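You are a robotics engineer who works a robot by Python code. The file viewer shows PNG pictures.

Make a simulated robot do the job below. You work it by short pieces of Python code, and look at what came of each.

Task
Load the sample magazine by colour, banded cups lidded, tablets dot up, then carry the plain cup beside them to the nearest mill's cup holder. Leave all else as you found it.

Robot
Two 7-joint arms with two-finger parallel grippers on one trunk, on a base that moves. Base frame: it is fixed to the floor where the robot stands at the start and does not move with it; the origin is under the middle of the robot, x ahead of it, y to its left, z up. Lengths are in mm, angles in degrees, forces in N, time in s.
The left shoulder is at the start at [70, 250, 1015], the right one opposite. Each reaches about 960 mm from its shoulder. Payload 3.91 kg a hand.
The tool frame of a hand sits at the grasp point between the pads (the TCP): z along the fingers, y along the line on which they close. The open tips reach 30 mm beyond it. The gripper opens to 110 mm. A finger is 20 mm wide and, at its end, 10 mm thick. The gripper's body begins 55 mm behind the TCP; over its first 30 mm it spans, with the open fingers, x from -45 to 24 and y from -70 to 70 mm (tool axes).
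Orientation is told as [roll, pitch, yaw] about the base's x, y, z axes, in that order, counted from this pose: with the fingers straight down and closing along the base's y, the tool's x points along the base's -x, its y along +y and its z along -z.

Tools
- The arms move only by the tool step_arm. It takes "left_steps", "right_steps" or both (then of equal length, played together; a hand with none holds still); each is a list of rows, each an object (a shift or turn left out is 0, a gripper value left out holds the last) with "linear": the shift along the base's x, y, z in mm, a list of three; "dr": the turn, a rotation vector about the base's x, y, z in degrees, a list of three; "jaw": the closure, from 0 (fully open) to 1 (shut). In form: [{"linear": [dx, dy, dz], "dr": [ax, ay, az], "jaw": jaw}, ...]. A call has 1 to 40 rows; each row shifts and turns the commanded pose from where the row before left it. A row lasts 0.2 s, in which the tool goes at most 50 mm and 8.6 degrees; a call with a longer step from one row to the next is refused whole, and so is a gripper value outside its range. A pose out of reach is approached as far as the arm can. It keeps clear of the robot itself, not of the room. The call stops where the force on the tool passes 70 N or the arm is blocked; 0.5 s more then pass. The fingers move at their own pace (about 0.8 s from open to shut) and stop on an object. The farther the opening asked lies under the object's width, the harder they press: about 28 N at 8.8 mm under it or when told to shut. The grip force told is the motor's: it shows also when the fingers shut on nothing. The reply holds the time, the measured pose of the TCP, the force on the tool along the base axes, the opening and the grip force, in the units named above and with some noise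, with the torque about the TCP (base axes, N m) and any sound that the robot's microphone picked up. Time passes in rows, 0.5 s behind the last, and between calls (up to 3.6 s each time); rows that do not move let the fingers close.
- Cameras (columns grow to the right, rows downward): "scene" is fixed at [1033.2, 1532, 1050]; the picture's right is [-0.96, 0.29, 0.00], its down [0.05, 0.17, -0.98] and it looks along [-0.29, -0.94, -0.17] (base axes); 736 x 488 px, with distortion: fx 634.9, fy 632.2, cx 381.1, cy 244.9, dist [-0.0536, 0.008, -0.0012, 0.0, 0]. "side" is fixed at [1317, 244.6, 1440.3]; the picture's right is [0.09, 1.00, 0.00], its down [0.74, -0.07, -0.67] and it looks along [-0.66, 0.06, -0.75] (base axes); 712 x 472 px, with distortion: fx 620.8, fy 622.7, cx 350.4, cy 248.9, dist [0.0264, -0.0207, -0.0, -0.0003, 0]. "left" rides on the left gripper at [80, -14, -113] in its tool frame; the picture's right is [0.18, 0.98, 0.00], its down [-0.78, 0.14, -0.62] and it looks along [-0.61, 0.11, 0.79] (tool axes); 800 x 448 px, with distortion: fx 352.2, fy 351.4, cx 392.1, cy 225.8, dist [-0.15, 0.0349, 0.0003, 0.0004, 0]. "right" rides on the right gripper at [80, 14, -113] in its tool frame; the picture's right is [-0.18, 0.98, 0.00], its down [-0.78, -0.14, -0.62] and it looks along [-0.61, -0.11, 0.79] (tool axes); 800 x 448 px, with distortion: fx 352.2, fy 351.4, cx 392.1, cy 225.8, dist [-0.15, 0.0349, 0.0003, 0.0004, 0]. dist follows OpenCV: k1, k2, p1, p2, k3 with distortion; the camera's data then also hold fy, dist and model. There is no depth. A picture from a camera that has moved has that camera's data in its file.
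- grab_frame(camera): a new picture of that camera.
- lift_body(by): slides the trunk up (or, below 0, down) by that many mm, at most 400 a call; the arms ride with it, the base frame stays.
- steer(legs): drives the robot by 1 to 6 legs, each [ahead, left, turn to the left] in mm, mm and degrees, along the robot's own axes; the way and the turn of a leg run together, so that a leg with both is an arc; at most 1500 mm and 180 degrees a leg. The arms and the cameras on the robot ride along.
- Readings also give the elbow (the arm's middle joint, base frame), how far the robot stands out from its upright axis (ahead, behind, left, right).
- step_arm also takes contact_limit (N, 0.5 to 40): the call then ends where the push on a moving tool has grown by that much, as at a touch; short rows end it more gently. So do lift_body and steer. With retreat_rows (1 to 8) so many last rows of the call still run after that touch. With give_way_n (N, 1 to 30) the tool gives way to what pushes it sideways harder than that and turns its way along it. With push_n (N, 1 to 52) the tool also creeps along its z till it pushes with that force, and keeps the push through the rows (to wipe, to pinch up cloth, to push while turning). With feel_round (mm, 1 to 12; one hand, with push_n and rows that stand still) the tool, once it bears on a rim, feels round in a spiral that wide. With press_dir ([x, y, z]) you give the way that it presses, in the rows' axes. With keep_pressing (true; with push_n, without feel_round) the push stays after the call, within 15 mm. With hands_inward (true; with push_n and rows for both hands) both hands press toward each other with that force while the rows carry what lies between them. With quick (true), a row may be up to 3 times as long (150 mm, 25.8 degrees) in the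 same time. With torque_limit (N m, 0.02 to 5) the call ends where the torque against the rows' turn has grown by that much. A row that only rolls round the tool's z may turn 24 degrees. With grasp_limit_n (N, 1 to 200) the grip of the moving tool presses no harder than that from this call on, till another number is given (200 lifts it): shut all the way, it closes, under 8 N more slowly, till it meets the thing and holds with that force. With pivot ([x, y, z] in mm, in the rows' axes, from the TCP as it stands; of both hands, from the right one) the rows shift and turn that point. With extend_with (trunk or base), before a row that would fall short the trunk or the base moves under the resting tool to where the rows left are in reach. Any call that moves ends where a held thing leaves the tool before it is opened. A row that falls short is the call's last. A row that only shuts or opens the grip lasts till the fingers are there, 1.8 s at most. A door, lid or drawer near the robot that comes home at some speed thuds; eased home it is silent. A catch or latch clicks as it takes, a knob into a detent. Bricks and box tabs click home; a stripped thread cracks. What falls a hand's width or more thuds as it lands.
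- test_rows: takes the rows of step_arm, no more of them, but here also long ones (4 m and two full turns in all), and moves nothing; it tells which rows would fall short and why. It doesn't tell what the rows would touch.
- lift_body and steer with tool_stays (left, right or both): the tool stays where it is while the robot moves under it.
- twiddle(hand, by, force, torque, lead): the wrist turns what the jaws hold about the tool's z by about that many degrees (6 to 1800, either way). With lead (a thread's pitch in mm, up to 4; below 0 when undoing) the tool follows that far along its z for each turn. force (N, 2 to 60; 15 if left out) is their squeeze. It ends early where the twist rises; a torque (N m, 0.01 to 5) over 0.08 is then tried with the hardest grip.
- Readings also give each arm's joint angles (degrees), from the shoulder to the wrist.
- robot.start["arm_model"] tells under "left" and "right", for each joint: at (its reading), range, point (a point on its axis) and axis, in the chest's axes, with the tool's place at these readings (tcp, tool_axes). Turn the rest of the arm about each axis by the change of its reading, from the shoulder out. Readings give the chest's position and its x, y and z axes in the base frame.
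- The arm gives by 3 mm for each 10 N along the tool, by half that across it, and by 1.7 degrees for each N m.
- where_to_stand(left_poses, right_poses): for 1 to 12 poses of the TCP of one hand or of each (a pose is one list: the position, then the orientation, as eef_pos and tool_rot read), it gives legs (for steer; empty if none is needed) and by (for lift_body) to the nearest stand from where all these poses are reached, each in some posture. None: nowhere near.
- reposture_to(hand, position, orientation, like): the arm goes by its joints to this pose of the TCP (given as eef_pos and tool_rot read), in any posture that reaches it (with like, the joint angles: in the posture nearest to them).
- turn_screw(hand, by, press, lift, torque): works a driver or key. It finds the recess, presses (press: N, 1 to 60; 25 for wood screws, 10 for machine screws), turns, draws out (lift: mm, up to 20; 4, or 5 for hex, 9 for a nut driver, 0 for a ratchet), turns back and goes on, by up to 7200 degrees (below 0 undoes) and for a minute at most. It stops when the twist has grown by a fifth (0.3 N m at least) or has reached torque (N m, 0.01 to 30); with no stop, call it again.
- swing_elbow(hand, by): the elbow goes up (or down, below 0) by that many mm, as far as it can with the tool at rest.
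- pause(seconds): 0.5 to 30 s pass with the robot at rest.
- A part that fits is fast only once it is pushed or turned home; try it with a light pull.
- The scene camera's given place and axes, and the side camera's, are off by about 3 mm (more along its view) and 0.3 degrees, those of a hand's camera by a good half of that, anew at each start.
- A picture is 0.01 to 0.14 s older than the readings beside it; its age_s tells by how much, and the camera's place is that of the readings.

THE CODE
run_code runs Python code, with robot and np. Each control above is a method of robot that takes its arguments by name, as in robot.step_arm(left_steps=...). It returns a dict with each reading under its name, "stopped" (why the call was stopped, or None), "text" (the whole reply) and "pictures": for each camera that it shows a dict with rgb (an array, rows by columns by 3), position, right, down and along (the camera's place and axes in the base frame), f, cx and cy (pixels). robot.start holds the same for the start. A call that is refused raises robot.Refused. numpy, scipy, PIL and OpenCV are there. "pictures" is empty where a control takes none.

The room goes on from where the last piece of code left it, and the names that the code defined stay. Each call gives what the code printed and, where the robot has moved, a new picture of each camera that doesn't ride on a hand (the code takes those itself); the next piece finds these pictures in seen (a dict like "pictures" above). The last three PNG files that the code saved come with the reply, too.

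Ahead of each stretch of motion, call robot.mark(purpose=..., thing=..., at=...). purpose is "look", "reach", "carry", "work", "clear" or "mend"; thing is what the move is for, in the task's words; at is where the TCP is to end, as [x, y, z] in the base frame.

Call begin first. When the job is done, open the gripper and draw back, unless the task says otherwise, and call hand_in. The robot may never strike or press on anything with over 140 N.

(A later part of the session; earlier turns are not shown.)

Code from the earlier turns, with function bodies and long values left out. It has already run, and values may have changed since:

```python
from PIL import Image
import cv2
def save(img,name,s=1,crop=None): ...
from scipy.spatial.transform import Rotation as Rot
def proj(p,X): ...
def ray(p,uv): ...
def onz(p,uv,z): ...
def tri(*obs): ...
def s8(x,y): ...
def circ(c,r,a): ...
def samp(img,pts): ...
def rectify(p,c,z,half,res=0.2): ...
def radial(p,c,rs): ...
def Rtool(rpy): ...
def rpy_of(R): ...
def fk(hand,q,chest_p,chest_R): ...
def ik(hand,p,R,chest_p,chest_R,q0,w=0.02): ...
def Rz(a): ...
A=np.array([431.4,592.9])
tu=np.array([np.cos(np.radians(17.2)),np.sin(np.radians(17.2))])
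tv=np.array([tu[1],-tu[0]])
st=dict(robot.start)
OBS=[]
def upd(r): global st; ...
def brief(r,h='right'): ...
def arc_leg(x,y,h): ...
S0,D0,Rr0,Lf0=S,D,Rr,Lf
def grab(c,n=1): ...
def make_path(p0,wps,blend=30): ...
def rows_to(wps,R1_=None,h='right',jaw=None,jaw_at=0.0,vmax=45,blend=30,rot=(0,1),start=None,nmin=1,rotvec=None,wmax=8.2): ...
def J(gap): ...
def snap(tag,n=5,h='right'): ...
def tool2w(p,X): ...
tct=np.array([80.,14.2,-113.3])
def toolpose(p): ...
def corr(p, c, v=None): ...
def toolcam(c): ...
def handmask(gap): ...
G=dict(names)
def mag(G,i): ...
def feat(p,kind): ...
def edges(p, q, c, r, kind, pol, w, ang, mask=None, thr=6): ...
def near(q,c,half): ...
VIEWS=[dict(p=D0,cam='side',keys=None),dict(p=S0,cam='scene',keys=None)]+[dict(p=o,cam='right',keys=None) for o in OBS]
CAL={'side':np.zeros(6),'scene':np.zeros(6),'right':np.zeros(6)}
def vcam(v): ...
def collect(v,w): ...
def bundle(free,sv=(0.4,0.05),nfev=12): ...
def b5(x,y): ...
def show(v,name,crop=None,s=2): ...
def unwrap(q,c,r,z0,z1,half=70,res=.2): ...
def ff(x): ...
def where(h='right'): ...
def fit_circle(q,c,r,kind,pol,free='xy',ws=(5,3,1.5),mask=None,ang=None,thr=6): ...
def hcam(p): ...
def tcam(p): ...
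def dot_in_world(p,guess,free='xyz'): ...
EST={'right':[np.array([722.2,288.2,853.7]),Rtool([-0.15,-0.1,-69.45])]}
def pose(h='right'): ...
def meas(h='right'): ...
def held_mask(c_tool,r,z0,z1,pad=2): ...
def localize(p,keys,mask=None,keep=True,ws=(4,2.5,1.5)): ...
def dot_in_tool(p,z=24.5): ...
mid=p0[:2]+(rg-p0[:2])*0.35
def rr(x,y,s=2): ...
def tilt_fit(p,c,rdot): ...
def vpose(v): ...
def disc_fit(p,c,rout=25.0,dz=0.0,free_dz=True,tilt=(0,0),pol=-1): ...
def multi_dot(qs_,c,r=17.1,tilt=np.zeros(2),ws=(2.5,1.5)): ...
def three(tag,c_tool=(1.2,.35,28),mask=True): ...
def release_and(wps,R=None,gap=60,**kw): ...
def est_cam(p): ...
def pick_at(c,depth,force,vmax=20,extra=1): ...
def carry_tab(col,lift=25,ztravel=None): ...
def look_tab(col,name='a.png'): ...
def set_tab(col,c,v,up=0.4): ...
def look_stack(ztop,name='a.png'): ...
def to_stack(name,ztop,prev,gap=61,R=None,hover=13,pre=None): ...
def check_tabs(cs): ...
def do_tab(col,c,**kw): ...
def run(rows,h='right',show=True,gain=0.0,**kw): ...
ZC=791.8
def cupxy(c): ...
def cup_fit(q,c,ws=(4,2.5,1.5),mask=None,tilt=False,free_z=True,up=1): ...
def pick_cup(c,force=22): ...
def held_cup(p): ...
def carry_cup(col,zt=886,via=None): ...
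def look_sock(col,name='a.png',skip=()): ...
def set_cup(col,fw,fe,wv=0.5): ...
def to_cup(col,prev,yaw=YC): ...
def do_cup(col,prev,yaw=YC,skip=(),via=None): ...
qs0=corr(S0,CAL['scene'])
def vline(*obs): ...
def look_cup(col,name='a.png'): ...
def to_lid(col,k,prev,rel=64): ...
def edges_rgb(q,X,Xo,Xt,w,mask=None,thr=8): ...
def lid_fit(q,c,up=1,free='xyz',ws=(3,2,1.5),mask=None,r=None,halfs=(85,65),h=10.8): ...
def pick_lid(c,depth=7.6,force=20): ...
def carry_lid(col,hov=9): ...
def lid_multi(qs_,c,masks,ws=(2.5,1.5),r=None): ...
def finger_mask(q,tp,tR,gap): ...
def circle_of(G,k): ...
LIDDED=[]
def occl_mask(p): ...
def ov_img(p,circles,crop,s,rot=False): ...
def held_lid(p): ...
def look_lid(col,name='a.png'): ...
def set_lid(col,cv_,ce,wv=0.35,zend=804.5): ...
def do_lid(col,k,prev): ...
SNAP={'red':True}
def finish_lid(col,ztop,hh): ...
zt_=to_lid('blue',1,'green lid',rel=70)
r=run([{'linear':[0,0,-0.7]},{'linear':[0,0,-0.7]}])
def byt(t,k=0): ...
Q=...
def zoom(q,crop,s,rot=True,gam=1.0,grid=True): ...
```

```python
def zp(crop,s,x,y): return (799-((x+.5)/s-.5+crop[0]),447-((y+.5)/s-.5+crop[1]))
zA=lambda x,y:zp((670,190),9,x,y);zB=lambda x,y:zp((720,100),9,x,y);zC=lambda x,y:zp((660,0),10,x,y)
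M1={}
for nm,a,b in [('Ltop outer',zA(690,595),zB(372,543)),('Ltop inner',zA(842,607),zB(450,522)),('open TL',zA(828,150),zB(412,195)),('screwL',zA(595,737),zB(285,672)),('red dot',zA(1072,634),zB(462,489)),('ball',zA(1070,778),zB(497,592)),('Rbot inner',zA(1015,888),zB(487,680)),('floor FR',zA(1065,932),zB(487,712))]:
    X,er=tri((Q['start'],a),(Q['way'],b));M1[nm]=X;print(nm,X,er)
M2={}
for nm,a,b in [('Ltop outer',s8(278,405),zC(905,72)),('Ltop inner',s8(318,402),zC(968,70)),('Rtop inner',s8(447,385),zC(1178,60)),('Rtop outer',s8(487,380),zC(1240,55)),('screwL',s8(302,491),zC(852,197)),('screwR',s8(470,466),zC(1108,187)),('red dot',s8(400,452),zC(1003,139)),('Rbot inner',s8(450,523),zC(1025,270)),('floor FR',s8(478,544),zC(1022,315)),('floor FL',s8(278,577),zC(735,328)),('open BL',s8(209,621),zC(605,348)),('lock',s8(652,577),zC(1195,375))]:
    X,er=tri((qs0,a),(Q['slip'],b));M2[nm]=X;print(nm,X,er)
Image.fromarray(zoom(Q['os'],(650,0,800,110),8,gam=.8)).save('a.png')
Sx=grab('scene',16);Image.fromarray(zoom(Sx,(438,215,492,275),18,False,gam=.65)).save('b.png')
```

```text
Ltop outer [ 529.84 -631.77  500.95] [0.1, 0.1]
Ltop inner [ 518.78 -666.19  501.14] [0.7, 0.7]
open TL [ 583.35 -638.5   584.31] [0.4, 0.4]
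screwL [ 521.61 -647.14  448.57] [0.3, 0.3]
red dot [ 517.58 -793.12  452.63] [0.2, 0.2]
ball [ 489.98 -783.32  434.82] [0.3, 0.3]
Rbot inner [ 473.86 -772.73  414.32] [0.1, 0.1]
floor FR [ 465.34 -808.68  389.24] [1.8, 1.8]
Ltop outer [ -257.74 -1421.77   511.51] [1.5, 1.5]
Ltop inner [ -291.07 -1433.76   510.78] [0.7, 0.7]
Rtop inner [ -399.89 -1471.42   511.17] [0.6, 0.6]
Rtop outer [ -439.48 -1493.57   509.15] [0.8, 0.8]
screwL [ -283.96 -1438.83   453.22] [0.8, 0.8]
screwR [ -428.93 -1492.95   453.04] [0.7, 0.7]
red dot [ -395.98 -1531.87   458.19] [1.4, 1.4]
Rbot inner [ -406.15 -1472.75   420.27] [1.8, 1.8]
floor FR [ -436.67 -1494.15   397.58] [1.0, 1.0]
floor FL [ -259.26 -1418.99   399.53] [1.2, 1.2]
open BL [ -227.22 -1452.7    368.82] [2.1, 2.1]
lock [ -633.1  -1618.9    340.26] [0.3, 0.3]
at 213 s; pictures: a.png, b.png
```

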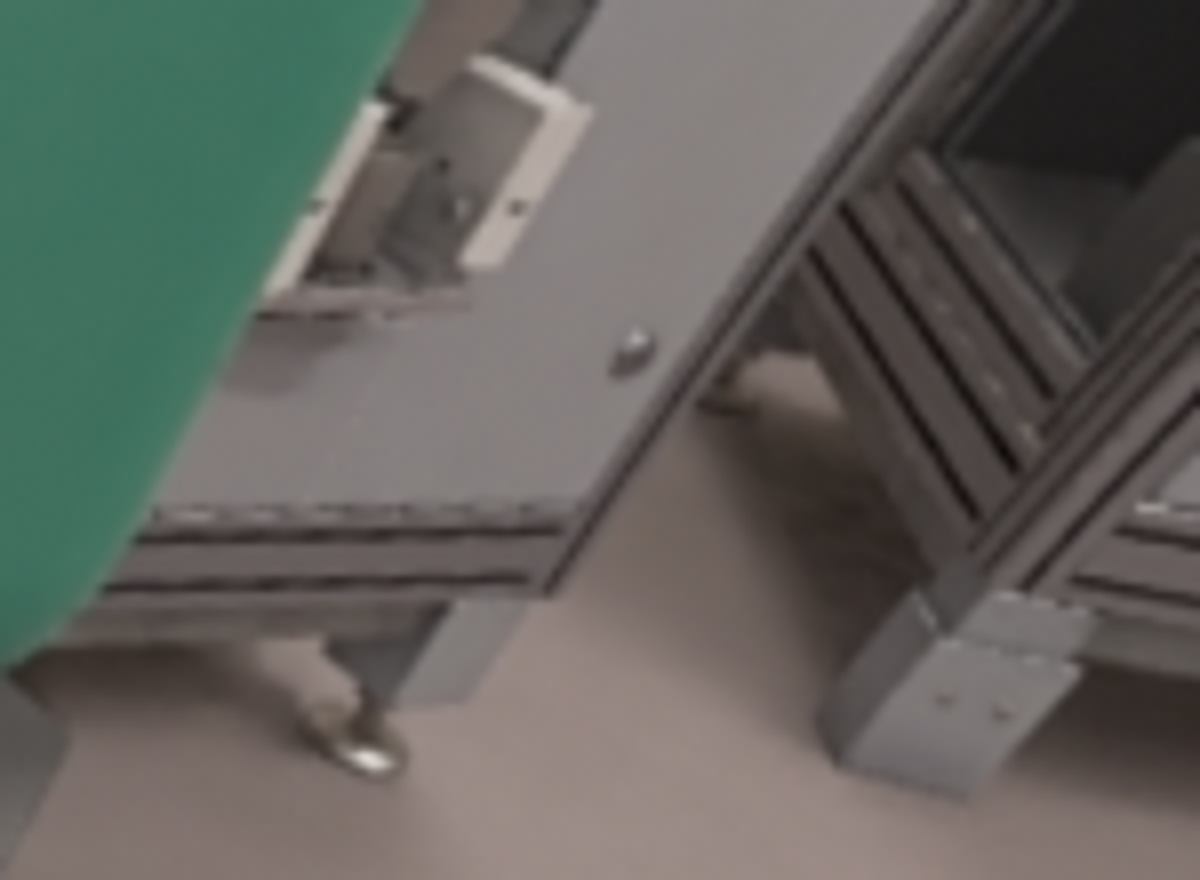

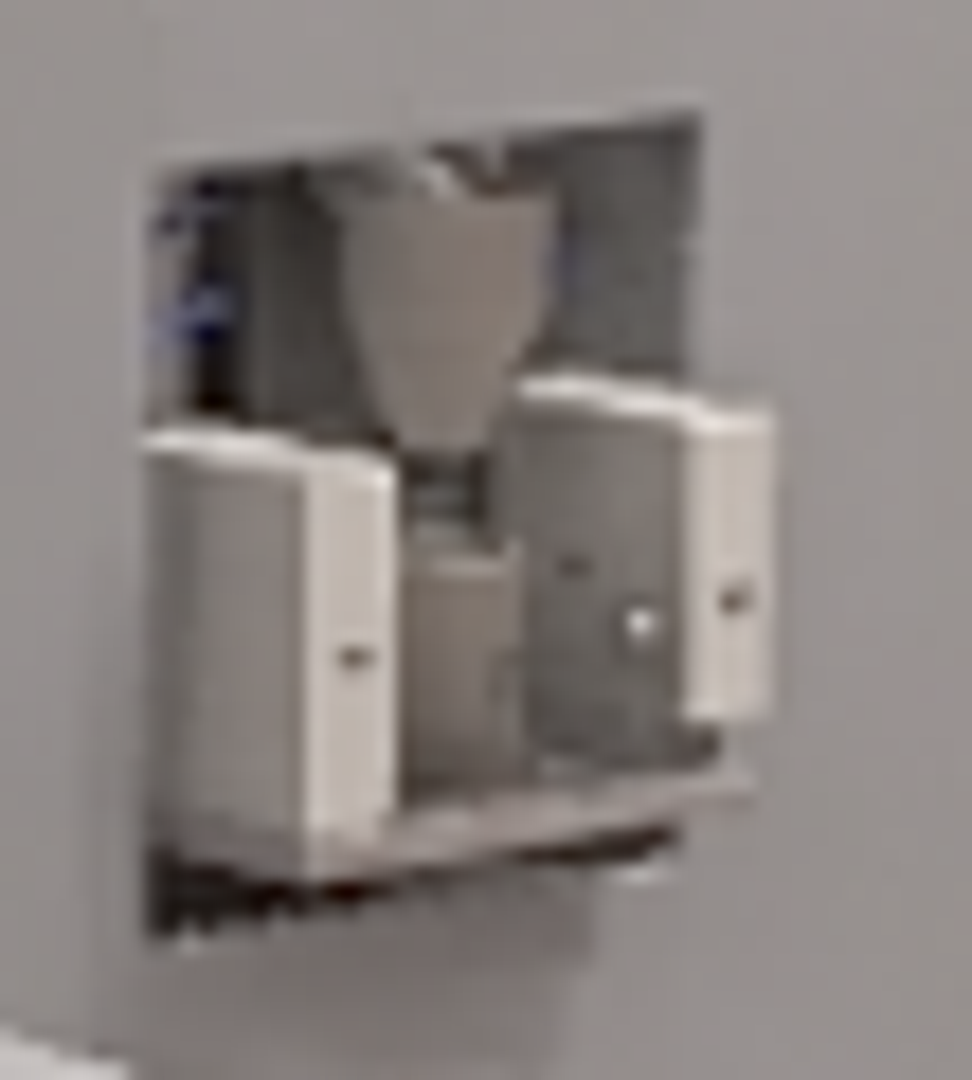

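```python
ha=-20.3;av=np.array([np.cos(np.radians(ha)),np.sin(np.radians(ha)),0]);bv=np.array([-av[1],av[0],0]);O=np.array([496.3,-719.5,0])
def H(X): X=np.asarray(X)-O; return np.stack([X@av,X@bv,X[...,2]],-1)
def W(a,b,z): return O+a*av+b*bv+np.array([0,0,z])
def on_plane(q,uv,p0,nn):
    d=ray(q,uv)[0];return q['position']+d*((p0-q['position'])@nn)/(d@nn)
for k,x in M1.items(): print(k,H(x))
q=Q['start']
print('L cheek bottom',H(on_plane(q,zA(375,833),W(1,0,0),av)),H(on_plane(q,zA(505,850),W(1,0,0),av)),'shelf front top',H(on_plane(q,zA(800,895),W(1,0,0),av)),'bottom',H(on_plane(q,zA(800,915),W(1,0,0),av)))
print('open BL',H(on_plane(q,zA(155,730),W(53.5,0,0),av)))
for z in (393,397):
    print(z,[H(onz(q,zA(*u),z)) for u in [(800,775),(730,860),(770,770),(715,830),(615,810),(750,675)]])
print('funnel',H(on_plane(q,zA(985,535),W(0,0,0),bv)),H(on_plane(Q['way'],zB(465,425),W(0,0,0),bv)))
# mill 2 as a model
a2=np.array([np.cos(np.radians(-68.4)),np.sin(np.radians(-68.4)),0]);b2=np.array([-a2[1],a2[0],0]);O2=(M2['Ltop inner']+M2['Rtop inner'])/2;O2[2]=0
H2=lambda X:np.array([(X-O2)@a2,(X-O2)@b2,X[2]-7])
s18=lambda x,y:((x+.5)/18-.5+438,(y+.5)/18-.5+215)
for nm,u in [('cup rim centre',s18(455,545)),('cup foot',s18(455,790)),('funnel tip',s18(440,455)),('funnel top',s18(445,200))]: print(nm,H2(on_plane(qs0,u,O2,b2)))
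for k,x in M2.items(): print('M2',k,H2(x))
def rect_h(q,z,res=.2):
    aa,bb=np.meshgrid(np.arange(130,-20,-res),np.arange(80,-80,-res),indexing='ij');X=O+aa.reshape(-1,1)*av+bb.reshape(-1,1)*bv+[0,0,z]
    uv=proj(q,X).astype(np.float32).reshape(*aa.shape,2);im=cv2.remap(np.asarray(q['rgb'],np.float32),uv[...,0],uv[...,1],cv2.INTER_CUBIC)
    im=np.ascontiguousarray((255*(np.clip(im,0,255)/255)**.6).astype(np.uint8))
    for a_ in range(-20,131,10):
        for b_ in range(-80,81,10): cv2.circle(im,(int((80-b_)/res),int((130-a_)/res)),3 if(a_%50==0 and b_%50==0) else 1,(255,0,255),-1)
    return im
Image.fromarray(np.hstack([rect_h(Q['start'],395),rect_h(Q['way'],395)])).save('a.png')
```

```text
Ltop outer [  1.02  93.92 500.95]
Ltop inner [  2.59  57.8  501.14]
open TL [ 53.54 106.17 584.31]
screwL [ -1.36  76.64 448.57]
red dot [ 45.5  -61.66 452.63]
ball [ 16.22 -62.04 434.82]
Rbot inner [ -2.58 -57.7  414.32]
floor FR [  1.9  -94.38 389.24]
L cheek bottom [  1.    93.1  395.86] [  1.    58.3  396.02] shelf front top [  1.   -22.33 393.81] bottom [  1.   -29.61 385.21]
open BL [ 53.5  107.29 353.03]
393 [array([ 37.74, -39.6 , 393.  ]), array([  9.06,  -7.93, 393.  ]), array([ 38.01, -31.51, 393.  ]), array([ 17.4 ,  -7.48, 393.  ]), array([ 19.31,  18.93, 393.  ]), array([ 67.26, -39.02, 393.  ])]
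397 [array([ 34.76, -34.87, 397.  ]), array([  6.26,  -3.41, 397.  ]), array([ 35.02, -26.84, 397.  ]), array([ 14.54,  -2.96, 397.  ]), array([ 16.44,  23.27, 397.  ]), array([ 64.08, -34.29, 397.  ])]
funnel [ 36.97   0.   493.19] [ 37.64   0.   496.49]
cup rim centre [ 32.18   0.   468.  ]
cup foot [ 29.65   0.   395.22]
funnel tip [ 39.15   0.   493.82]
funnel top [ 39.68  -0.   569.23]
M2 Ltop outer [  3.64  92.92 504.51]
M2 Ltop inner [  2.52  57.52 503.78]
M2 Rtop inner [ -2.52 -57.52 504.17]
M2 Rtop outer [   3.5  -102.48  502.15]
M2 screwL [  9.85  62.27 446.22]
M2 screwR [  6.8  -92.45 446.04]
M2 red dot [ 55.12 -76.14 451.19]
M2 Rbot inner [ -3.59 -63.83 413.27]
M2 floor FR [   5.07 -100.08  390.58]
M2 floor FL [  0.5   92.53 392.53]
M2 open BL [ 43.64 109.91 361.82]
M2 lock [  48.75 -328.65  333.26]
at 213 s; pictures: a.png
```

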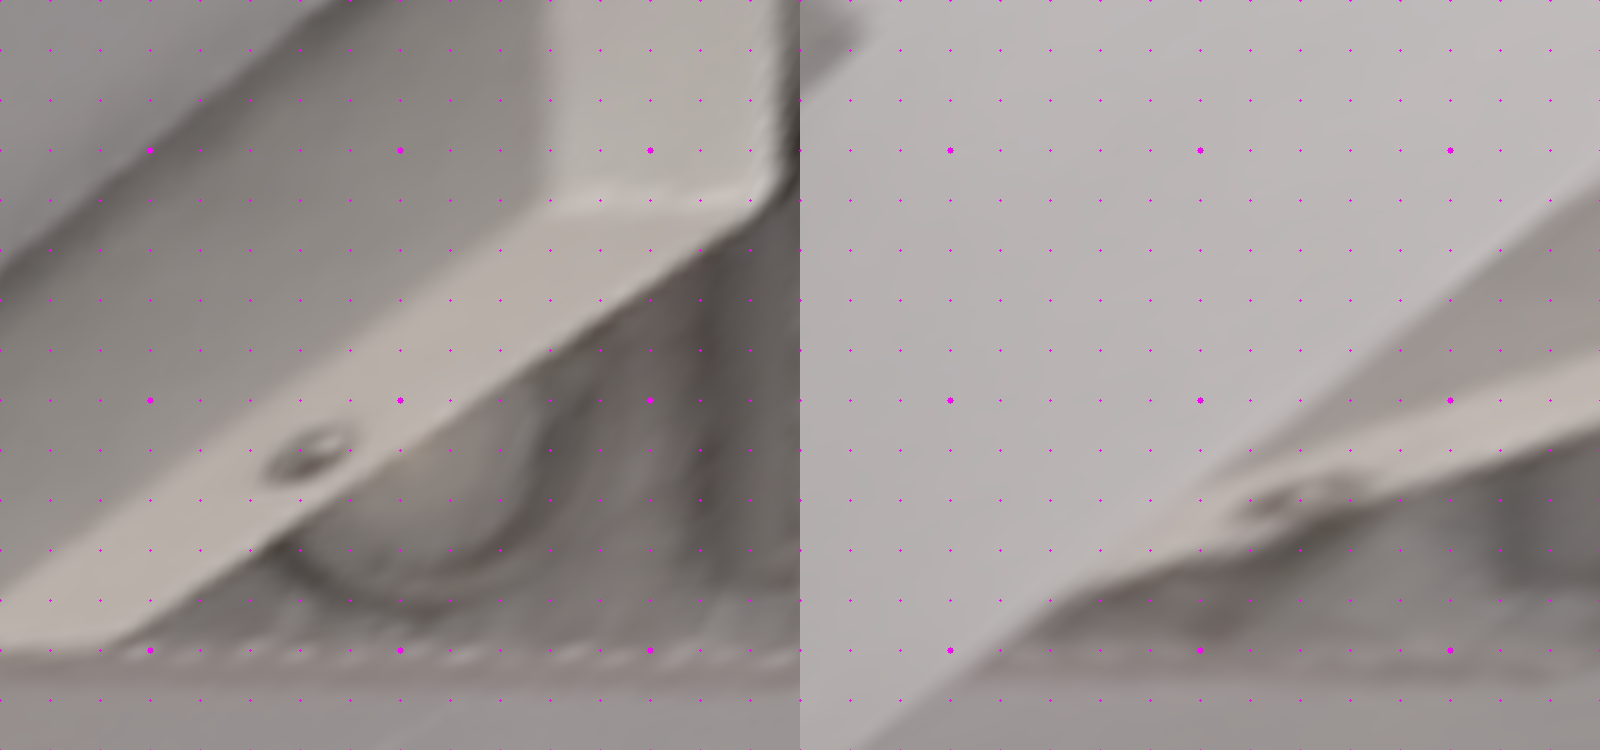

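```python
def Rside(h,t):
    h,t=np.radians([h,t]);z=np.array([np.cos(h)*np.cos(t),np.sin(h)*np.cos(t),-np.sin(t)]);x=np.array([np.cos(h)*np.sin(t),np.sin(h)*np.sin(t),np.cos(t)]);return np.c_[x,np.cross(z,x),z]
RS=Rside(20,20);pc=np.r_[cupxy('plain'),719.5+38]
tg=pc-RS@np.array([0,0.27,10]);pre=tg-RS[:,2]*70
print(tg,pre,rpy_of(RS))
def rows_from(Ps,Rs):
    return [{'linear':(Ps[i+1]-Ps[i]).tolist(),'dr':Rot.from_matrix(Rs[i+1]@Rs[i].T).as_rotvec(degrees=True).tolist()} for i in range(len(Ps)-1)]
def sim(rows,q0=None,start=None,chest=None,verbose=True):
    p,R=start or pose();q=np.array(q0 if q0 is not None else st['right_joint angles'],float);cp,cR=chest or (np.array(st['chest position']),np.array(st['chest axes']).T);out=[]
    for i,x in enumerate(rows):
        p=p+np.array(x.get('linear',[0,0,0]));R=Rot.from_rotvec(x.get('dr',[0,0,0]),degrees=True).as_matrix()@R
        q,er,Jp=ik('right',p,R,cp,cR,q,w=0.05);out.append((q,Jp))
        if verbose and(i%3==2 or i==len(rows)-1): print(i,p.round(0),q.round(0),round(er,1),'elbow',Jp[3].round(0),'cam',(p+R@tct).round(0))
    return out
sm=lambda t:(lambda u:u*u*(3-2*u))(np.clip(t,0,1))
def plan_side(sign,N=30):
    p0,Rs_=pose();out,L=make_path(p0,[np.r_[p0[:2],885],[850,320,890],np.r_[pre[:2],pre[2]+45],pre],[25,60,25])
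    k=np.arange(N+1)/N
    s=np.interp(k,[0,.1,.2,.75,.9,1],[0,.1,.2,.72,.93,1]);Ps=np.stack([np.interp(s*L[-1],L,out[:,j]) for j in range(3)],1)
    def lin(t,a,b):
        u=np.clip((t-a)/(b-a),0,1);r=.12
        return np.where(u<r,u*u/(2*r*(1-r)),np.where(u>1-r,1-(1-u)**2/(2*r*(1-r)),(u-r/2)/(1-r)))
    roll=lin(k,.08,.95);pit=lin(k,.2,.92)
    Rs=[Rside(20,90-70*b)@Rot.from_euler('z',sign*180*(1-a),degrees=True).as_matrix() for a,b in zip(roll,pit)]
    dR=Rot.from_matrix(Rs_@Rs[0].T).as_rotvec();Rs=[Rot.from_rotvec(dR*(1-a)).as_matrix()@R for a,R in zip(roll,Rs)]
    return rows_from(Ps,Rs)
for sg in (1,-1):
    rows=plan_side(sg,32);print(sg,max(np.linalg.norm(x['dr']) for x in rows),max(np.linalg.norm(x['linear']) for x in rows));sim(rows);print(robot.test_rows(right_steps=rows)['text'])
```

```text
[979.58 315.95 760.92] [917.77 293.45 784.86] [   0.   70. -160.]
1 8.1056713231947 14.646965444755187
2 [754. 440. 856.] [  80.   49.  -72.  107.  -93.  102. -105.] 0.0 elbow [769.  78. 972.] cam [674. 425. 969.]
5 [762. 431. 883.] [  83.   50.  -71.  107.  -91.  104. -119.] 0.0 elbow [770.  72. 983.] cam [687. 399. 996.]
8 [780. 408. 886.] [  83.   54.  -71.  109.  -94.  103. -144.] 0.0 elbow [764.  44. 987.] cam [715. 347. 994.]
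11 [799. 385. 887.] [  83.   60.  -72.  115. -102.   98. -167.] 0.0 elbow [754.   6. 991.] cam [742. 300. 983.]
14 [817. 362. 888.] [ 140.   53. -145.  123. -104.   62. -170.] 23.3 elbow [ 707.   -1. 1192.] cam [774. 265. 979.]
17 [837. 340. 886.] [ 135.   55. -145.  129. -129.   68. -170.] 59.0 elbow [ 717.   -5. 1169.] cam [805. 241. 979.]
20 [858. 321. 878.] [ 126.   54. -145.  130. -150.   77. -170.] 100.4 elbow [ 734.   14. 1143.] cam [829. 231. 980.]
23 [880. 308. 863.] [ 117.   50. -145.  127. -162.   88. -170.] 147.1 elbow [ 752.   52. 1120.] cam [842. 233. 974.]
26 [910. 296. 833.] [ 108.   43. -145.  120. -162.  100. -170.] 200.1 elbow [ 767.  110. 1091.] cam [852. 242. 947.]
29 [918. 293. 800.] [ 101.   39. -145.  115. -162.  106. -170.] 226.7 elbow [ 772.  139. 1058.] cam [848. 253. 913.]
31 [918. 293. 785.] [ 100.   39. -145.  113. -162.  106. -170.] 224.5 elbow [ 773.  143. 1050.] cam [848. 253. 899.]
right hand would fall short: row 14, 15, 16, 17, 18, 19, 20, 21, 22, 23, 25, 30 (row 14: joint 7 at its end (1 is at the shoulder); short by 8.0 mm and 7.0 degrees; another posture of the arm reaches the last pose; with extend_with the robot looks for a place from which the rows are in reach)
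-1 8.137521033511648 14.646965444755187
2 [754. 440. 856.] [  80.   49.  -72.  107.  -93.  102. -105.] 0.0 elbow [769.  78. 972.] cam [674. 426. 969.]
5 [762. 431. 883.] [ 82.  50. -71. 107. -91. 104. -93.] 0.0 elbow [770.  72. 983.] cam [681. 435. 996.]
8 [780. 408. 886.] [ 82.  54. -70. 109. -94. 103. -74.] 0.0 elbow [764.  44. 985.] cam [699. 439. 995.]
11 [799. 385. 887.] [  81.   59.  -70.  115. -103.   99.  -53.] 0.0 elbow [754.   8. 984.] cam [717. 434. 989.]
14 [817. 362. 888.] [  78.   65.  -68.  120. -112.   94.  -32.] 0.0 elbow [740. -28. 982.] cam [743. 421. 990.]
17 [837. 340. 886.] [  74.   70.  -67.  124. -123.   87.  -10.] 0.0 elbow [723. -63. 978.] cam [772. 396. 995.]
20 [858. 321. 878.] [  69.   75.  -66.  126. -135.   79.   14.] 0.0 elbow [703. -94. 975.] cam [799. 362. 997.]
23 [880. 308. 863.] [  62.   78.  -66.  127. -151.   70.   41.] 0.0 elbow [ 688. -114.  972.] cam [819. 322. 987.]
26 [910. 296. 833.] [  19.   71.  -24.  123. -162.   64.   55.] 14.8 elbow [ 658. -123.  890.] cam [842. 276. 953.]
29 [918. 293. 800.] [  10.    7.   27.  120. -162.   62.  -10.] 25.8 elbow [479. 140. 625.] cam [848. 253. 913.]
31 [918. 293. 785.] [  16.   -8.   38.  119. -162.   62.  -30.] 24.4 elbow [446. 248. 635.] cam [848. 253. 899.]
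right hand would fall short: row 27, 28, 29, 31 (row 27: joint 5 at its end (1 is at the shoulder); short by 11.0 mm and 6.0 degrees; another posture of the arm reaches the last pose; with extend_with the robot looks for a place from which the rows are in reach)
at 213 s; pictures: scene, side
```

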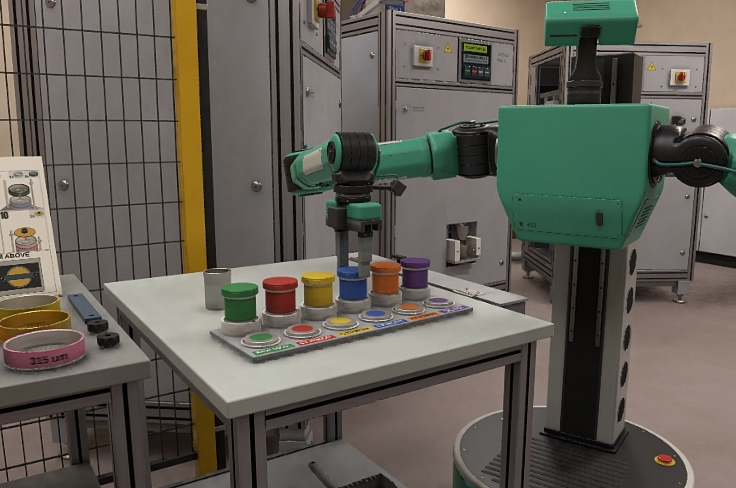

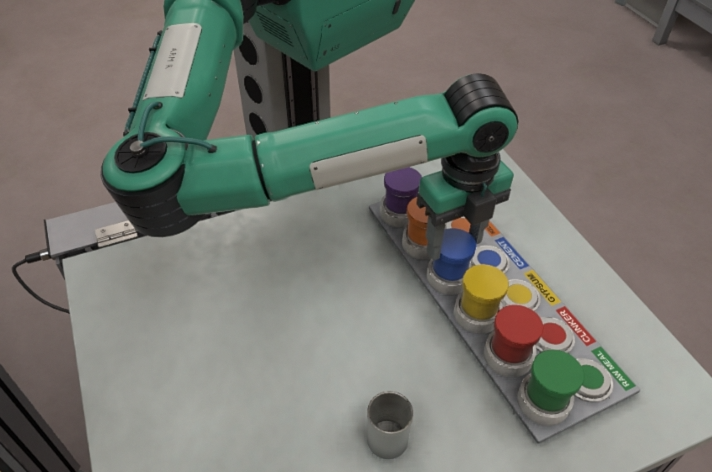

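```python
cp,cR=np.array(st['chest position']),np.array(st['chest axes']).T
qf=np.array([62,75,-70,122,0,-55,-100.])
hi=pre+[-10,-15,75]
for nm,pp in [('hi',hi),('pre',pre),('grasp',tg),('lift',tg+[0,0,100])]:
    q,er,Jp=ik('right',pp,RS,cp,cR,qf,w=0.05);print(nm,pp.round(0),q.round(0),round(er,1),'elbow',Jp[3].round(0),'wrist',Jp[5].round(0))
    if nm=='hi': qhi=q
p0,R_=pose();q0,_,_=ik('right',np.r_[p0[:2],880],R_,cp,cR,np.array(st['right_joint angles']))
for t in np.linspace(0,1,11):
    q=q0+(qhi-q0)*t;P_,Rt_,Jp=fk('right',q,cp,cR)
    pts=P_+np.array([[0,45,30],[0,-45,30],[-45,70,-55],[-45,-70,-55],[100,14,-113]])@Rt_.T
    print(round(t,1),P_.round(0),'lowest',pts[:,2].min().round(0),'elbow',Jp[3].round(0),'dev',np.linalg.norm(np.cross(P_-np.r_[p0[:2],880],(hi-np.r_[p0[:2],880])/np.linalg.norm(hi-np.r_[p0[:2],880]))).round(0))
RM=Rside(ha,20)
for (bx,by,hd,dz) in [(-150,-300,15,-400),(-130,-330,10,-400),(-100,-380,5,-400),(-60,-330,15,-400)]:
    print(bx,by,hd,dz,'base a',H(np.array([bx,by,0.]))[:2])
    for a_ in (-130,-60,30):
        q,er,Jp=ik('right',W(a_,0,443),RM,np.array([bx,by,1014.+dz]),Rz(hd),qf,w=0.05);print('  ',a_,q.round(0),round(er,1),'elbow',Jp[3].round(0),H(Jp[3]).round(0))
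```

```text
hi [908. 278. 860.] [ 59.  84. -72. 126.   8. -60. -91.] 0.0 elbow [ 666. -141.  984.] wrist [740. 217. 925.]
pre [918. 293. 785.] [ 52.  78. -75. 120.  -4. -59. -84.] 0.0 elbow [ 682. -117.  953.] wrist [750. 232. 850.]
grasp [980. 316. 761.] [ 52.  71. -73. 107.  -3. -52. -86.] 0.0 elbow [701. -84. 927.] wrist [812. 255. 826.]
lift [980. 316. 861.] [ 61.  75. -70. 112.  11. -56. -98.] 0.0 elbow [699. -97. 959.] wrist [812. 255. 926.]
0.0 [754. 440. 880.] lowest 850.0 elbow [771.  81. 982.] dev 0.0
0.1 [721. 463. 870.] lowest 828.0 elbow [766.  56. 973.] dev 16.0
0.2 [694. 483. 878.] lowest 830.0 elbow [760.  31. 966.] dev 16.0
0.3 [682. 500. 900.] lowest 851.0 elbow [752.   7. 962.] dev 16.0
0.4 [690. 509. 928.] lowest 870.0 elbow [743. -17. 959.] dev 39.0
0.5 [718. 509. 952.] lowest 880.0 elbow [732. -40. 958.] dev 68.0
0.6 [762. 495. 964.] lowest 890.0 elbow [721. -63. 959.] dev 91.0
0.7 [813. 465. 959.] lowest 892.0 elbow [708. -84. 962.] dev 100.0
0.8 [861. 418. 937.] lowest 884.0 elbow [ 695. -104.  968.] dev 90.0
0.9 [895. 355. 901.] lowest 864.0 elbow [ 681. -123.  975.] dev 56.0
1.0 [908. 278. 860.] lowest 836.0 elbow [ 666. -141.  984.] dev 0.0
-150 -300 15 -400 base a [-751.7   169.22]
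   -130 [ 57.  98. -86. 142.  -5. -77. -72.] 24.8 elbow [  56. -919.  634.] [-344. -340.  634.]
   -60 [ 56.  97. -80. 135.   1. -72. -76.] 0.0 elbow [  64. -917.  631.] [-337. -335.  631.]
   30 [ 57.  91. -75. 121.   6. -63. -82.] 0.0 elbow [  96. -909.  611.] [-310. -317.  611.]
-130 -330 10 -400 base a [-722.53  148.02]
   -130 [ 55.  83. -81. 142.  -4. -89. -78.] 34.5 elbow [ 103. -946.  578.] [-290. -349.  578.]
   -60 [ 55.  86. -75. 137.   2. -80. -81.] 0.0 elbow [  92. -950.  588.] [-299. -357.  588.]
   30 [ 57.  81. -72. 123.   6. -70. -87.] 0.0 elbow [ 116. -941.  576.] [-280. -340.  576.]
-100 -380 5 -400 base a [-677.05  111.54]
   -130 [  55.   63.  -81.  142.   -7. -108.  -84.] 43.1 elbow [ 184. -956.  503.] [-210. -330.  503.]
   -60 [ 54.  71. -73. 140.  -0. -92. -87.] 0.0 elbow [ 145. -984.  530.] [-237. -370.  530.]
   30 [ 57.  69. -71. 126.   4. -80. -90.] 0.0 elbow [ 158. -979.  533.] [-228. -361.  533.]
-60 -330 15 -400 base a [-656.88  172.31]
   -130 [  48.   91. -104.  142.  -40.  -96.  -58.] 98.2 elbow [ 181. -940.  599.] [-219. -316.  599.]
   -60 [ 57.  98. -90. 142. -10. -78. -69.] 47.0 elbow [ 145. -949.  632.] [-250. -337.  632.]
   30 [ 56.  97. -80. 136.   1. -72. -76.] 0.0 elbow [ 149. -948.  633.] [-246. -335.  633.]
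at 213 s; pictures: none, as the robot has not moved
```

```python
robot.mark(purpose='clear',thing='blue lid',at=[790,365,905])
run([{'jaw':J(70)}],show=False)
p0,_=pose()
robot.mark(purpose='reach',thing='plain cup',at=tg.tolist())
r=run(rows_to([np.r_[p0[:2],880],[790,365,908]],None,jaw=J(82),jaw_at=0.4,blend=22,vmax=36));assert not r['stopped']
r=upd(robot.reposture_to(hand='right',position=hi.tolist(),orientation=rpy_of(RS).tolist(),like=qhi.tolist()));brief(r)
EST['right']=list(meas());print(EST['right'][0],rpy_of(EST['right'][1]))
p=snap('side hi');save(p['rgb'][::-1,::-1],'a.png',1.6)
```

```text
t 216.4 stop None | right [789.6, 364.6, 909.2] [-0.2, 0.2, 20.5] F [1.2, -0.4, 0.1] gap 82.4 0.0 elbow [753.8, 9.1, 992.5] q [83.2, 59.4, -67.8, 109.0, -87.9, 106.6, -112.5]
   > right joints allow a turn about the tool's z of: [280.0, -60.0]
   est [790. 365. 908.] [-0.11  0.07 20.53] innov [-0.59 -0.14  1.26] [-0.12  0.1  -0.03]
t 221.3 stop None | right [906.5, 279.4, 859.9] [-0.4, 70.0, -160.1] F [0.6, 0.5, -0.2] gap 82.4 0.0 elbow [663.2, -143.6, 989.4] q [59.7, 84.4, -73.3, 126.5, 7.3, -59.8, -90.7]
[906.62 279.13 859.93] [  -0.33   70.03 -159.98]
at 221 s; pictures: scene, side, a.png
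```

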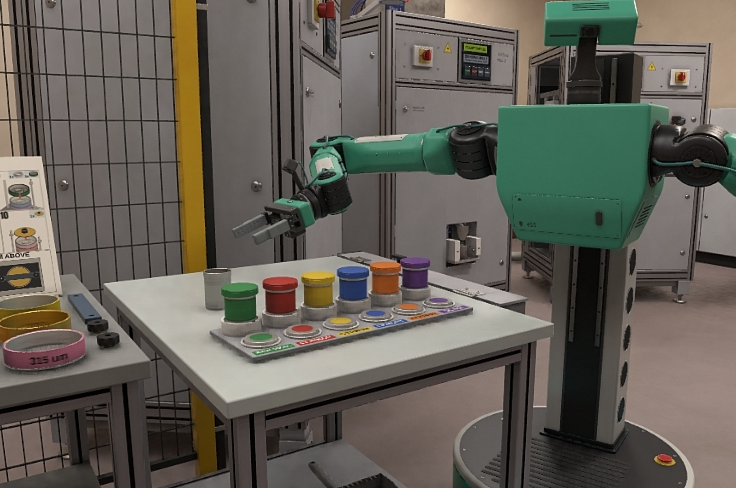

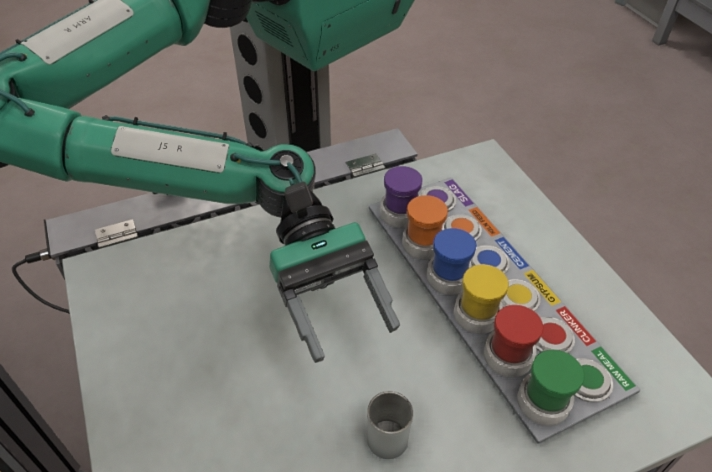

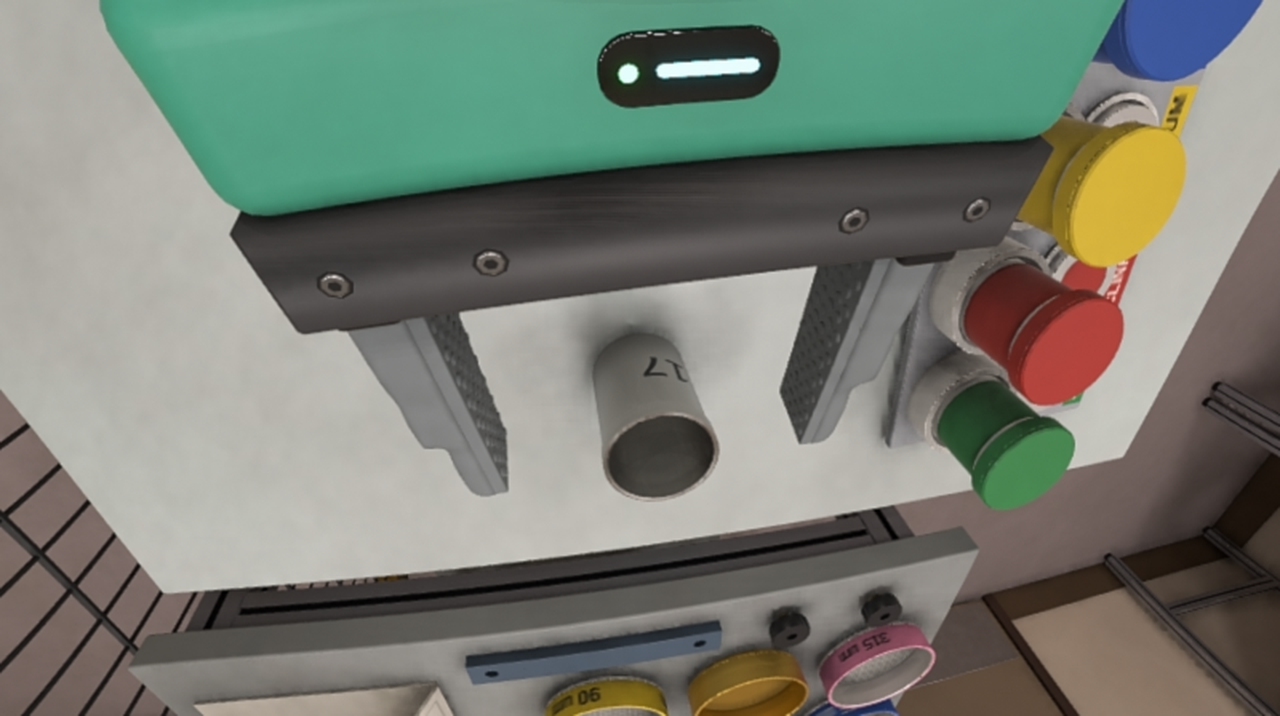

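```python
qh=est_cam(p);x=fit_circle(qh,np.r_[cupxy('plain'),ZC],G['rci'],'L',1,'xy',ws=(5,2,1.5),thr=10);print(x,cupxy('plain'))
pc=np.r_[(x[0][:2]+cupxy('plain'))/2,719.5+38];tg=pc-RS@np.array([0,0.27,10]);pre=tg-RS[:,2]*70
rows=rows_to([pre,tg],RS,vmax=22,blend=35)
t=robot.test_rows(right_steps=rows)['text'];assert 'every row' in t,t
r=run(rows);assert not r['stopped']
p=snap('side at cup');qh=est_cam(p);x=fit_circle(qh,np.r_[cupxy('plain'),ZC],G['rci'],'L',1,'xyz',ws=(7,3,1.5),thr=10);print(x)
p0,R=pose();ct=(x[0]-[0,0,72.3-38]-p0)@R;print('cup middle in tool',ct)
save(p['rgb'],'a.png',1.6);save(grab('scene',5)['rgb'],'b.png',5,(170,200,370,340))
```

```text
(array([987.83, 320.12, 791.8 ]), np.float64(23.57042569540984), 72, 0.2995002176986354) [988.51 318.91]
t 223.3 stop None | right [980.6, 317.1, 759.6] [-0.4, 69.9, -160.6] F [-0.5, -0.1, 0.3] gap 82.4 0.1 elbow [698.3, -83.3, 926.2] q [51.2, 71.6, -72.3, 107.2, -3.4, -52.5, -86.0]
   > right joints allow a turn about the tool's z of: [360.0, -100.0]
   est [979.25 316.55 760.92] [  -0.06   69.99 -160.08] innov [ 0.89 -0.19 -1.16] [ 0.12  0.09 -0.17]
(array([987.02, 319.69, 793.24]), np.float64(23.57042569540984), 72, 0.38419123316639436)
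cup middle in tool [ 1.   -0.29  8.55]
at 223 s; pictures: scene, side, a.png, b.png
```

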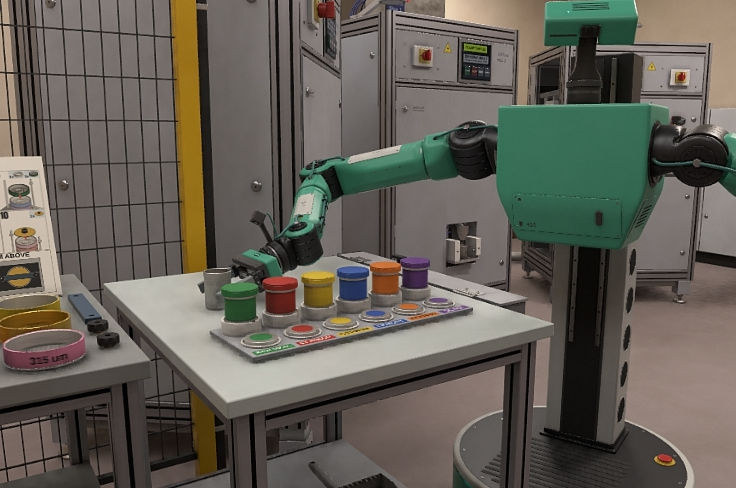

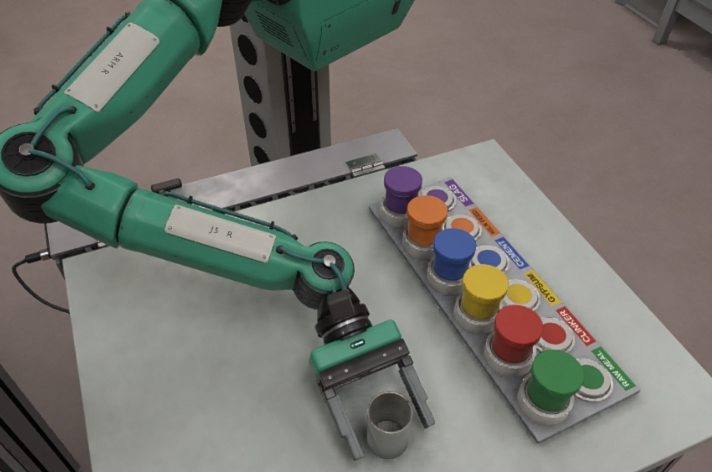

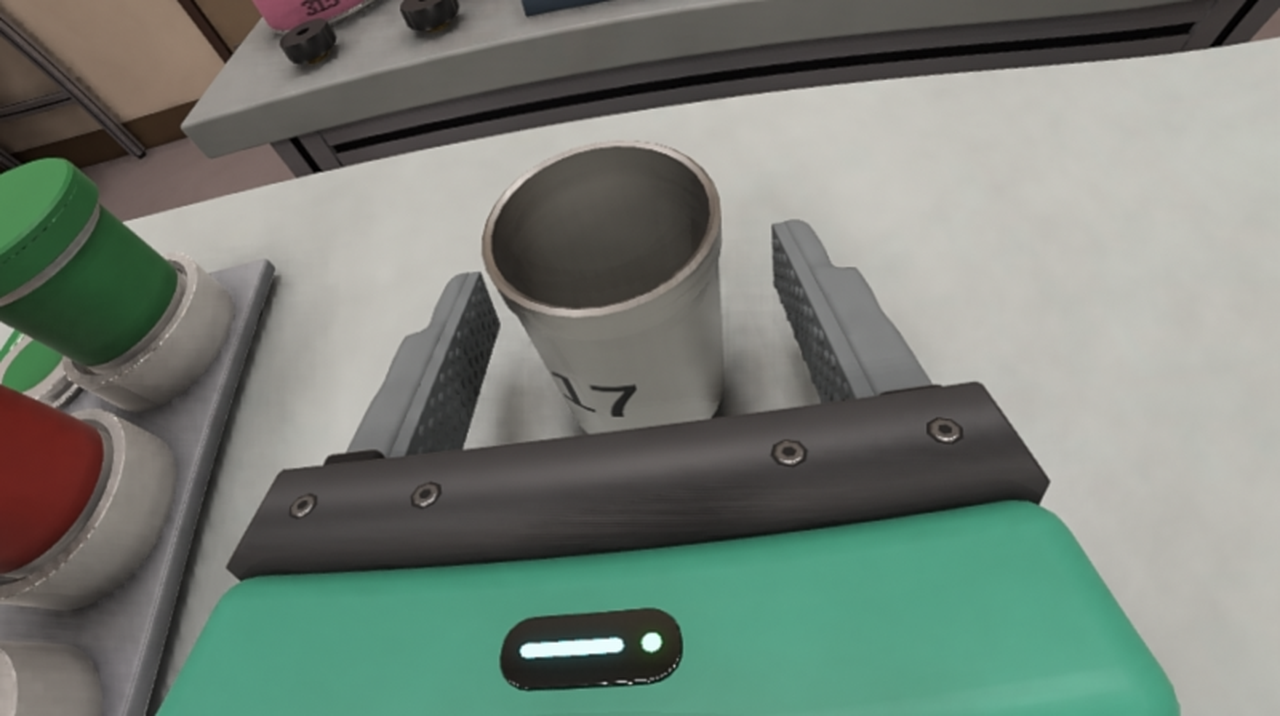

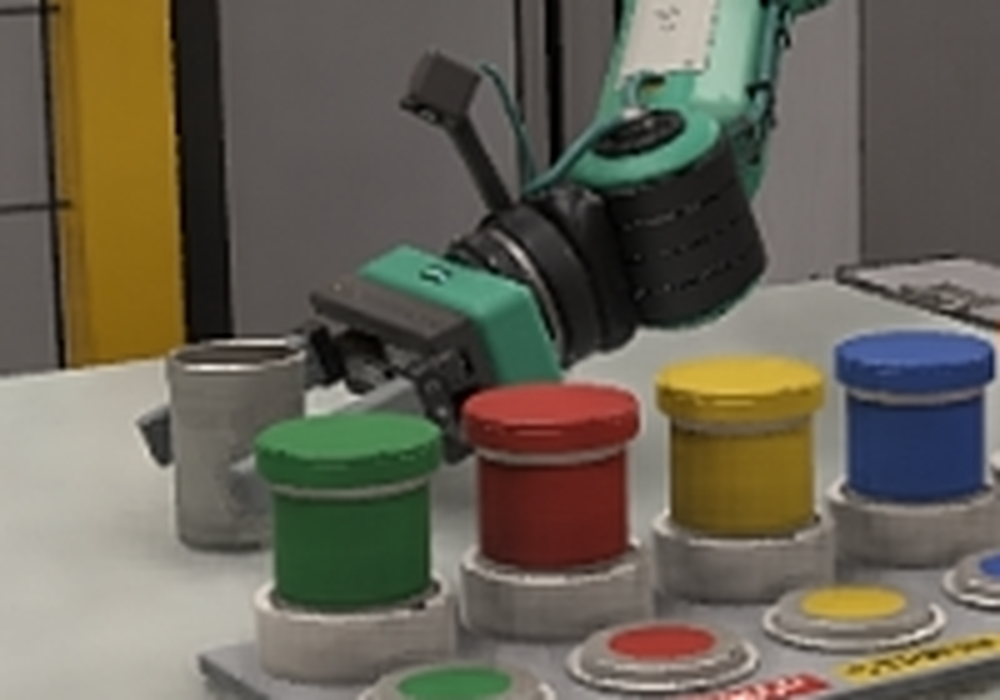

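```python
r=run([{'jaw':1.0},{}],grasp_limit_n=26);assert 46<r['right_finger_gap']<52
p=snap('side grip');qh=est_cam(p);x=fit_circle(qh,np.r_[cupxy('plain'),ZC],G['rci'],'L',1,'xyz',ws=(7,3,1.5),thr=10);print(x)
PG=p
bx,by,bh=st['robot x, y, heading'];B1=np.array([-249,-283.]);h1=15
Pf=W(-130,0,455);rel=Rz(-h1)@(Pf-np.r_[B1,0]);Pc=np.r_[bx,by,400]+Rz(bh)@rel;Rc=Rside(ha-h1+bh,20);print(Pc)
robot.mark(purpose='carry',thing='plain cup',at=W(30,0,437).tolist())
p0,_=pose()
rows=[{'linear':[0,0,3]}]+rows_to([p0+[-8,-5,75],Pc],Rc,vmax=32,blend=35,rot=(0.2,1),start=(p0+[0,0,3],pose()[1]))
t=robot.test_rows(right_steps=rows)['text'];assert 'every row' in t,t
r=run(rows);assert not r['stopped']
p=snap('side carry');save(p['rgb'],'a.png',1.4)
def drive_sim(legs):
    x,y,h=st['robot x, y, heading'];pts={'tcp':np.array(st['right_eef_pos']),'elbow':np.array(st['right_elbow']),'lhand':np.array(st['left_eef_pos']),'lelbow':np.array(st['left_elbow']),'base':np.array([x,y,0])}
    rel={k:Rz(-h)@(v_-[x,y,0]) for k,v_ in pts.items()};pos=np.array([x,y,0.]);res={k:[] for k in rel}
    for a_,l_,t_ in legs:
        for i in range(40):
            pos=pos+Rz(h+t_/80)@np.array([a_,l_,0])/40;h+=t_/40
            for k in rel: res[k].append(pos+Rz(h)@rel[k])
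    for k,X in res.items():
        X=np.array(X);hh=H(X);da=np.maximum(53-hh[:,0],0);db=np.maximum(hh[:,1]-485,0);u_=(X[:,:2]-A)@tu;v_=(X[:,:2]-A)@tv
        print(k,'min to mill %.0f'%np.hypot(da,db).min(),'to post %.0f'%np.linalg.norm(X[:,:2]-[995,-124],axis=1).min(),'max u %.0f'%u_.max(),'end',X[-1].round(0))
    print(pos,h)
def arc_between(p0_,h0,p1_,h1_):
    d=Rz(-h0)[:2,:2]@(np.array(p1_)-p0_);th=np.radians(h1_-h0)
    if abs(th)<1e-3: return [float(d[0]),float(d[1]),0.]
    V=np.array([[np.sin(th),-(1-np.cos(th))],[1-np.cos(th),np.sin(th)]])/th;v_=np.linalg.solve(V,d);return [float(v_[0]),float(v_[1]),float(h1_-h0)]
b0=np.array(st['robot x, y, heading'][:2]);h0=st['robot x, y, heading'][2]
drive_sim([arc_between(b0,h0,B1,h1)])
mid=np.array([-150,40.]);legs=[arc_between(b0,h0,mid,32),arc_between(mid,32,B1,h1)];print(legs);drive_sim(legs)
```

```text
t 224.3 stop None | right [980.2, 316.8, 759.9] [0.0, 69.8, -160.1] F [0.2, 0.7, 0.5] gap 50.5 28.0 elbow [699.6, -83.7, 928.5] q [51.3, 71.7, -72.3, 107.3, -3.1, -52.5, -86.3]
   > right joints allow a turn about the tool's z of: [360.0, -100.0]
   est [979.25 316.55 760.92] [  -0.04   69.97 -160.07] innov [ 0.84 -0.62 -0.87] [-0.1   0.13 -0.07]
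(array([986.72, 318.77, 793.19]), np.float64(23.57042569540984), 72, 0.3205244094313051)
[892.09 178.02 855.  ]
t 226.5 stop stopped in row 9 (right hand): the held thing left the tool; the commanded pose is now the measured one | right [928.7, 234.3, 847.0] [0.6, 69.7, -169.8] F [-0.1, -0.1, 0.0] gap 0.0 20.9 elbow [658.8, -150.7, 989.2] q [52.6, 85.5, -68.1, 124.7, 6.0, -66.6, -86.4]
   > right joints allow a turn about the tool's z of: [260.0, -80.0]
   > stopped in row 9 (right hand): the held thing left the tool; the commanded pose is now the measured one
   est [927.86 233.91 847.13] [   0.65   69.76 -169.75] innov [35.77 55.89 -7.87] [-0.25  0.21  6.04]
Traceback (most recent call last):
  File "code70", line 11, in <module>
    r=run(rows);assert not r['stopped']
                       ^^^^^^^^^^^^^^^^
AssertionError
at 227 s; pictures: scene, side
```

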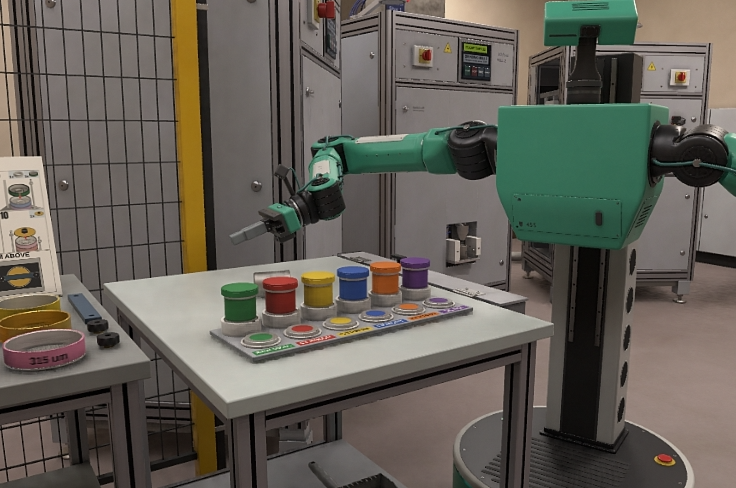

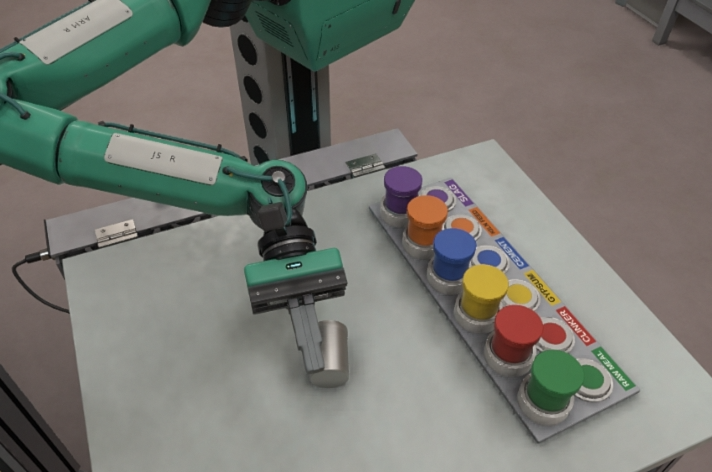

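```python
print(st['text'])
Sx=grab('scene',8);Dx=grab('side',8);p=snap('after drop')
save(Dx['rgb'],'a.png',6,(230,280,430,450));save(p['rgb'],'b.png',1.8)
Image.fromarray(np.hstack([zoom(Sx,(200,230,340,330),6,False),zoom(PG,(280,60,480,260),3,False)])).save('c.png')
```

```text
time_s: 226.5
left_eef_pos: [137.5, 939.6, 863.3]
left_tool_rot: [0.0, 0.2, 38.8]
left_wrist_force: [-0.4, -0.3, -1.1]
left_torque: [-0.01, 0.02, 0.0]
left_finger_gap: 110.0
left_finger_force: 0.0
left_joint angles: [-10.7, 72.5, 30.7, 119.5, 83.7, -115.0, 21.8]
left_elbow: [-183.6, 824.4, 902.8]
right_eef_pos: [928.7, 234.3, 847.0]
right_tool_rot: [0.6, 69.7, -169.8]
right_wrist_force: [-0.1, -0.1, 0.0]
right_torque: [0.02, -0.02, -0.02]
right_finger_gap: 0.0
right_finger_force: 20.9
right_joint angles: [52.6, 85.5, -68.1, 124.7, 6.0, -66.6, -86.4]
right_elbow: [658.8, -150.7, 989.2]
right joints allow a turn about the tool's z of: [260.0, -80.0]
trunk travel left (down, up): [-448.0, 492.0]
robot x, y, heading: [163.7, 283.4, 38.9]
stands out: [596.0, 290.0, 711.0, 722.0]
chest position: [165.5, 286.5, 1013.1]
chest axes: [[0.7797, 0.6261, -0.0032], [-0.6261, 0.7797, 0.0], [0.0025, 0.002, 1.0]]
stopped in row 9 (right hand): the held thing left the tool; the commanded pose is now the measured one
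at 227 s; pictures: a.png, b.png, c.png
```

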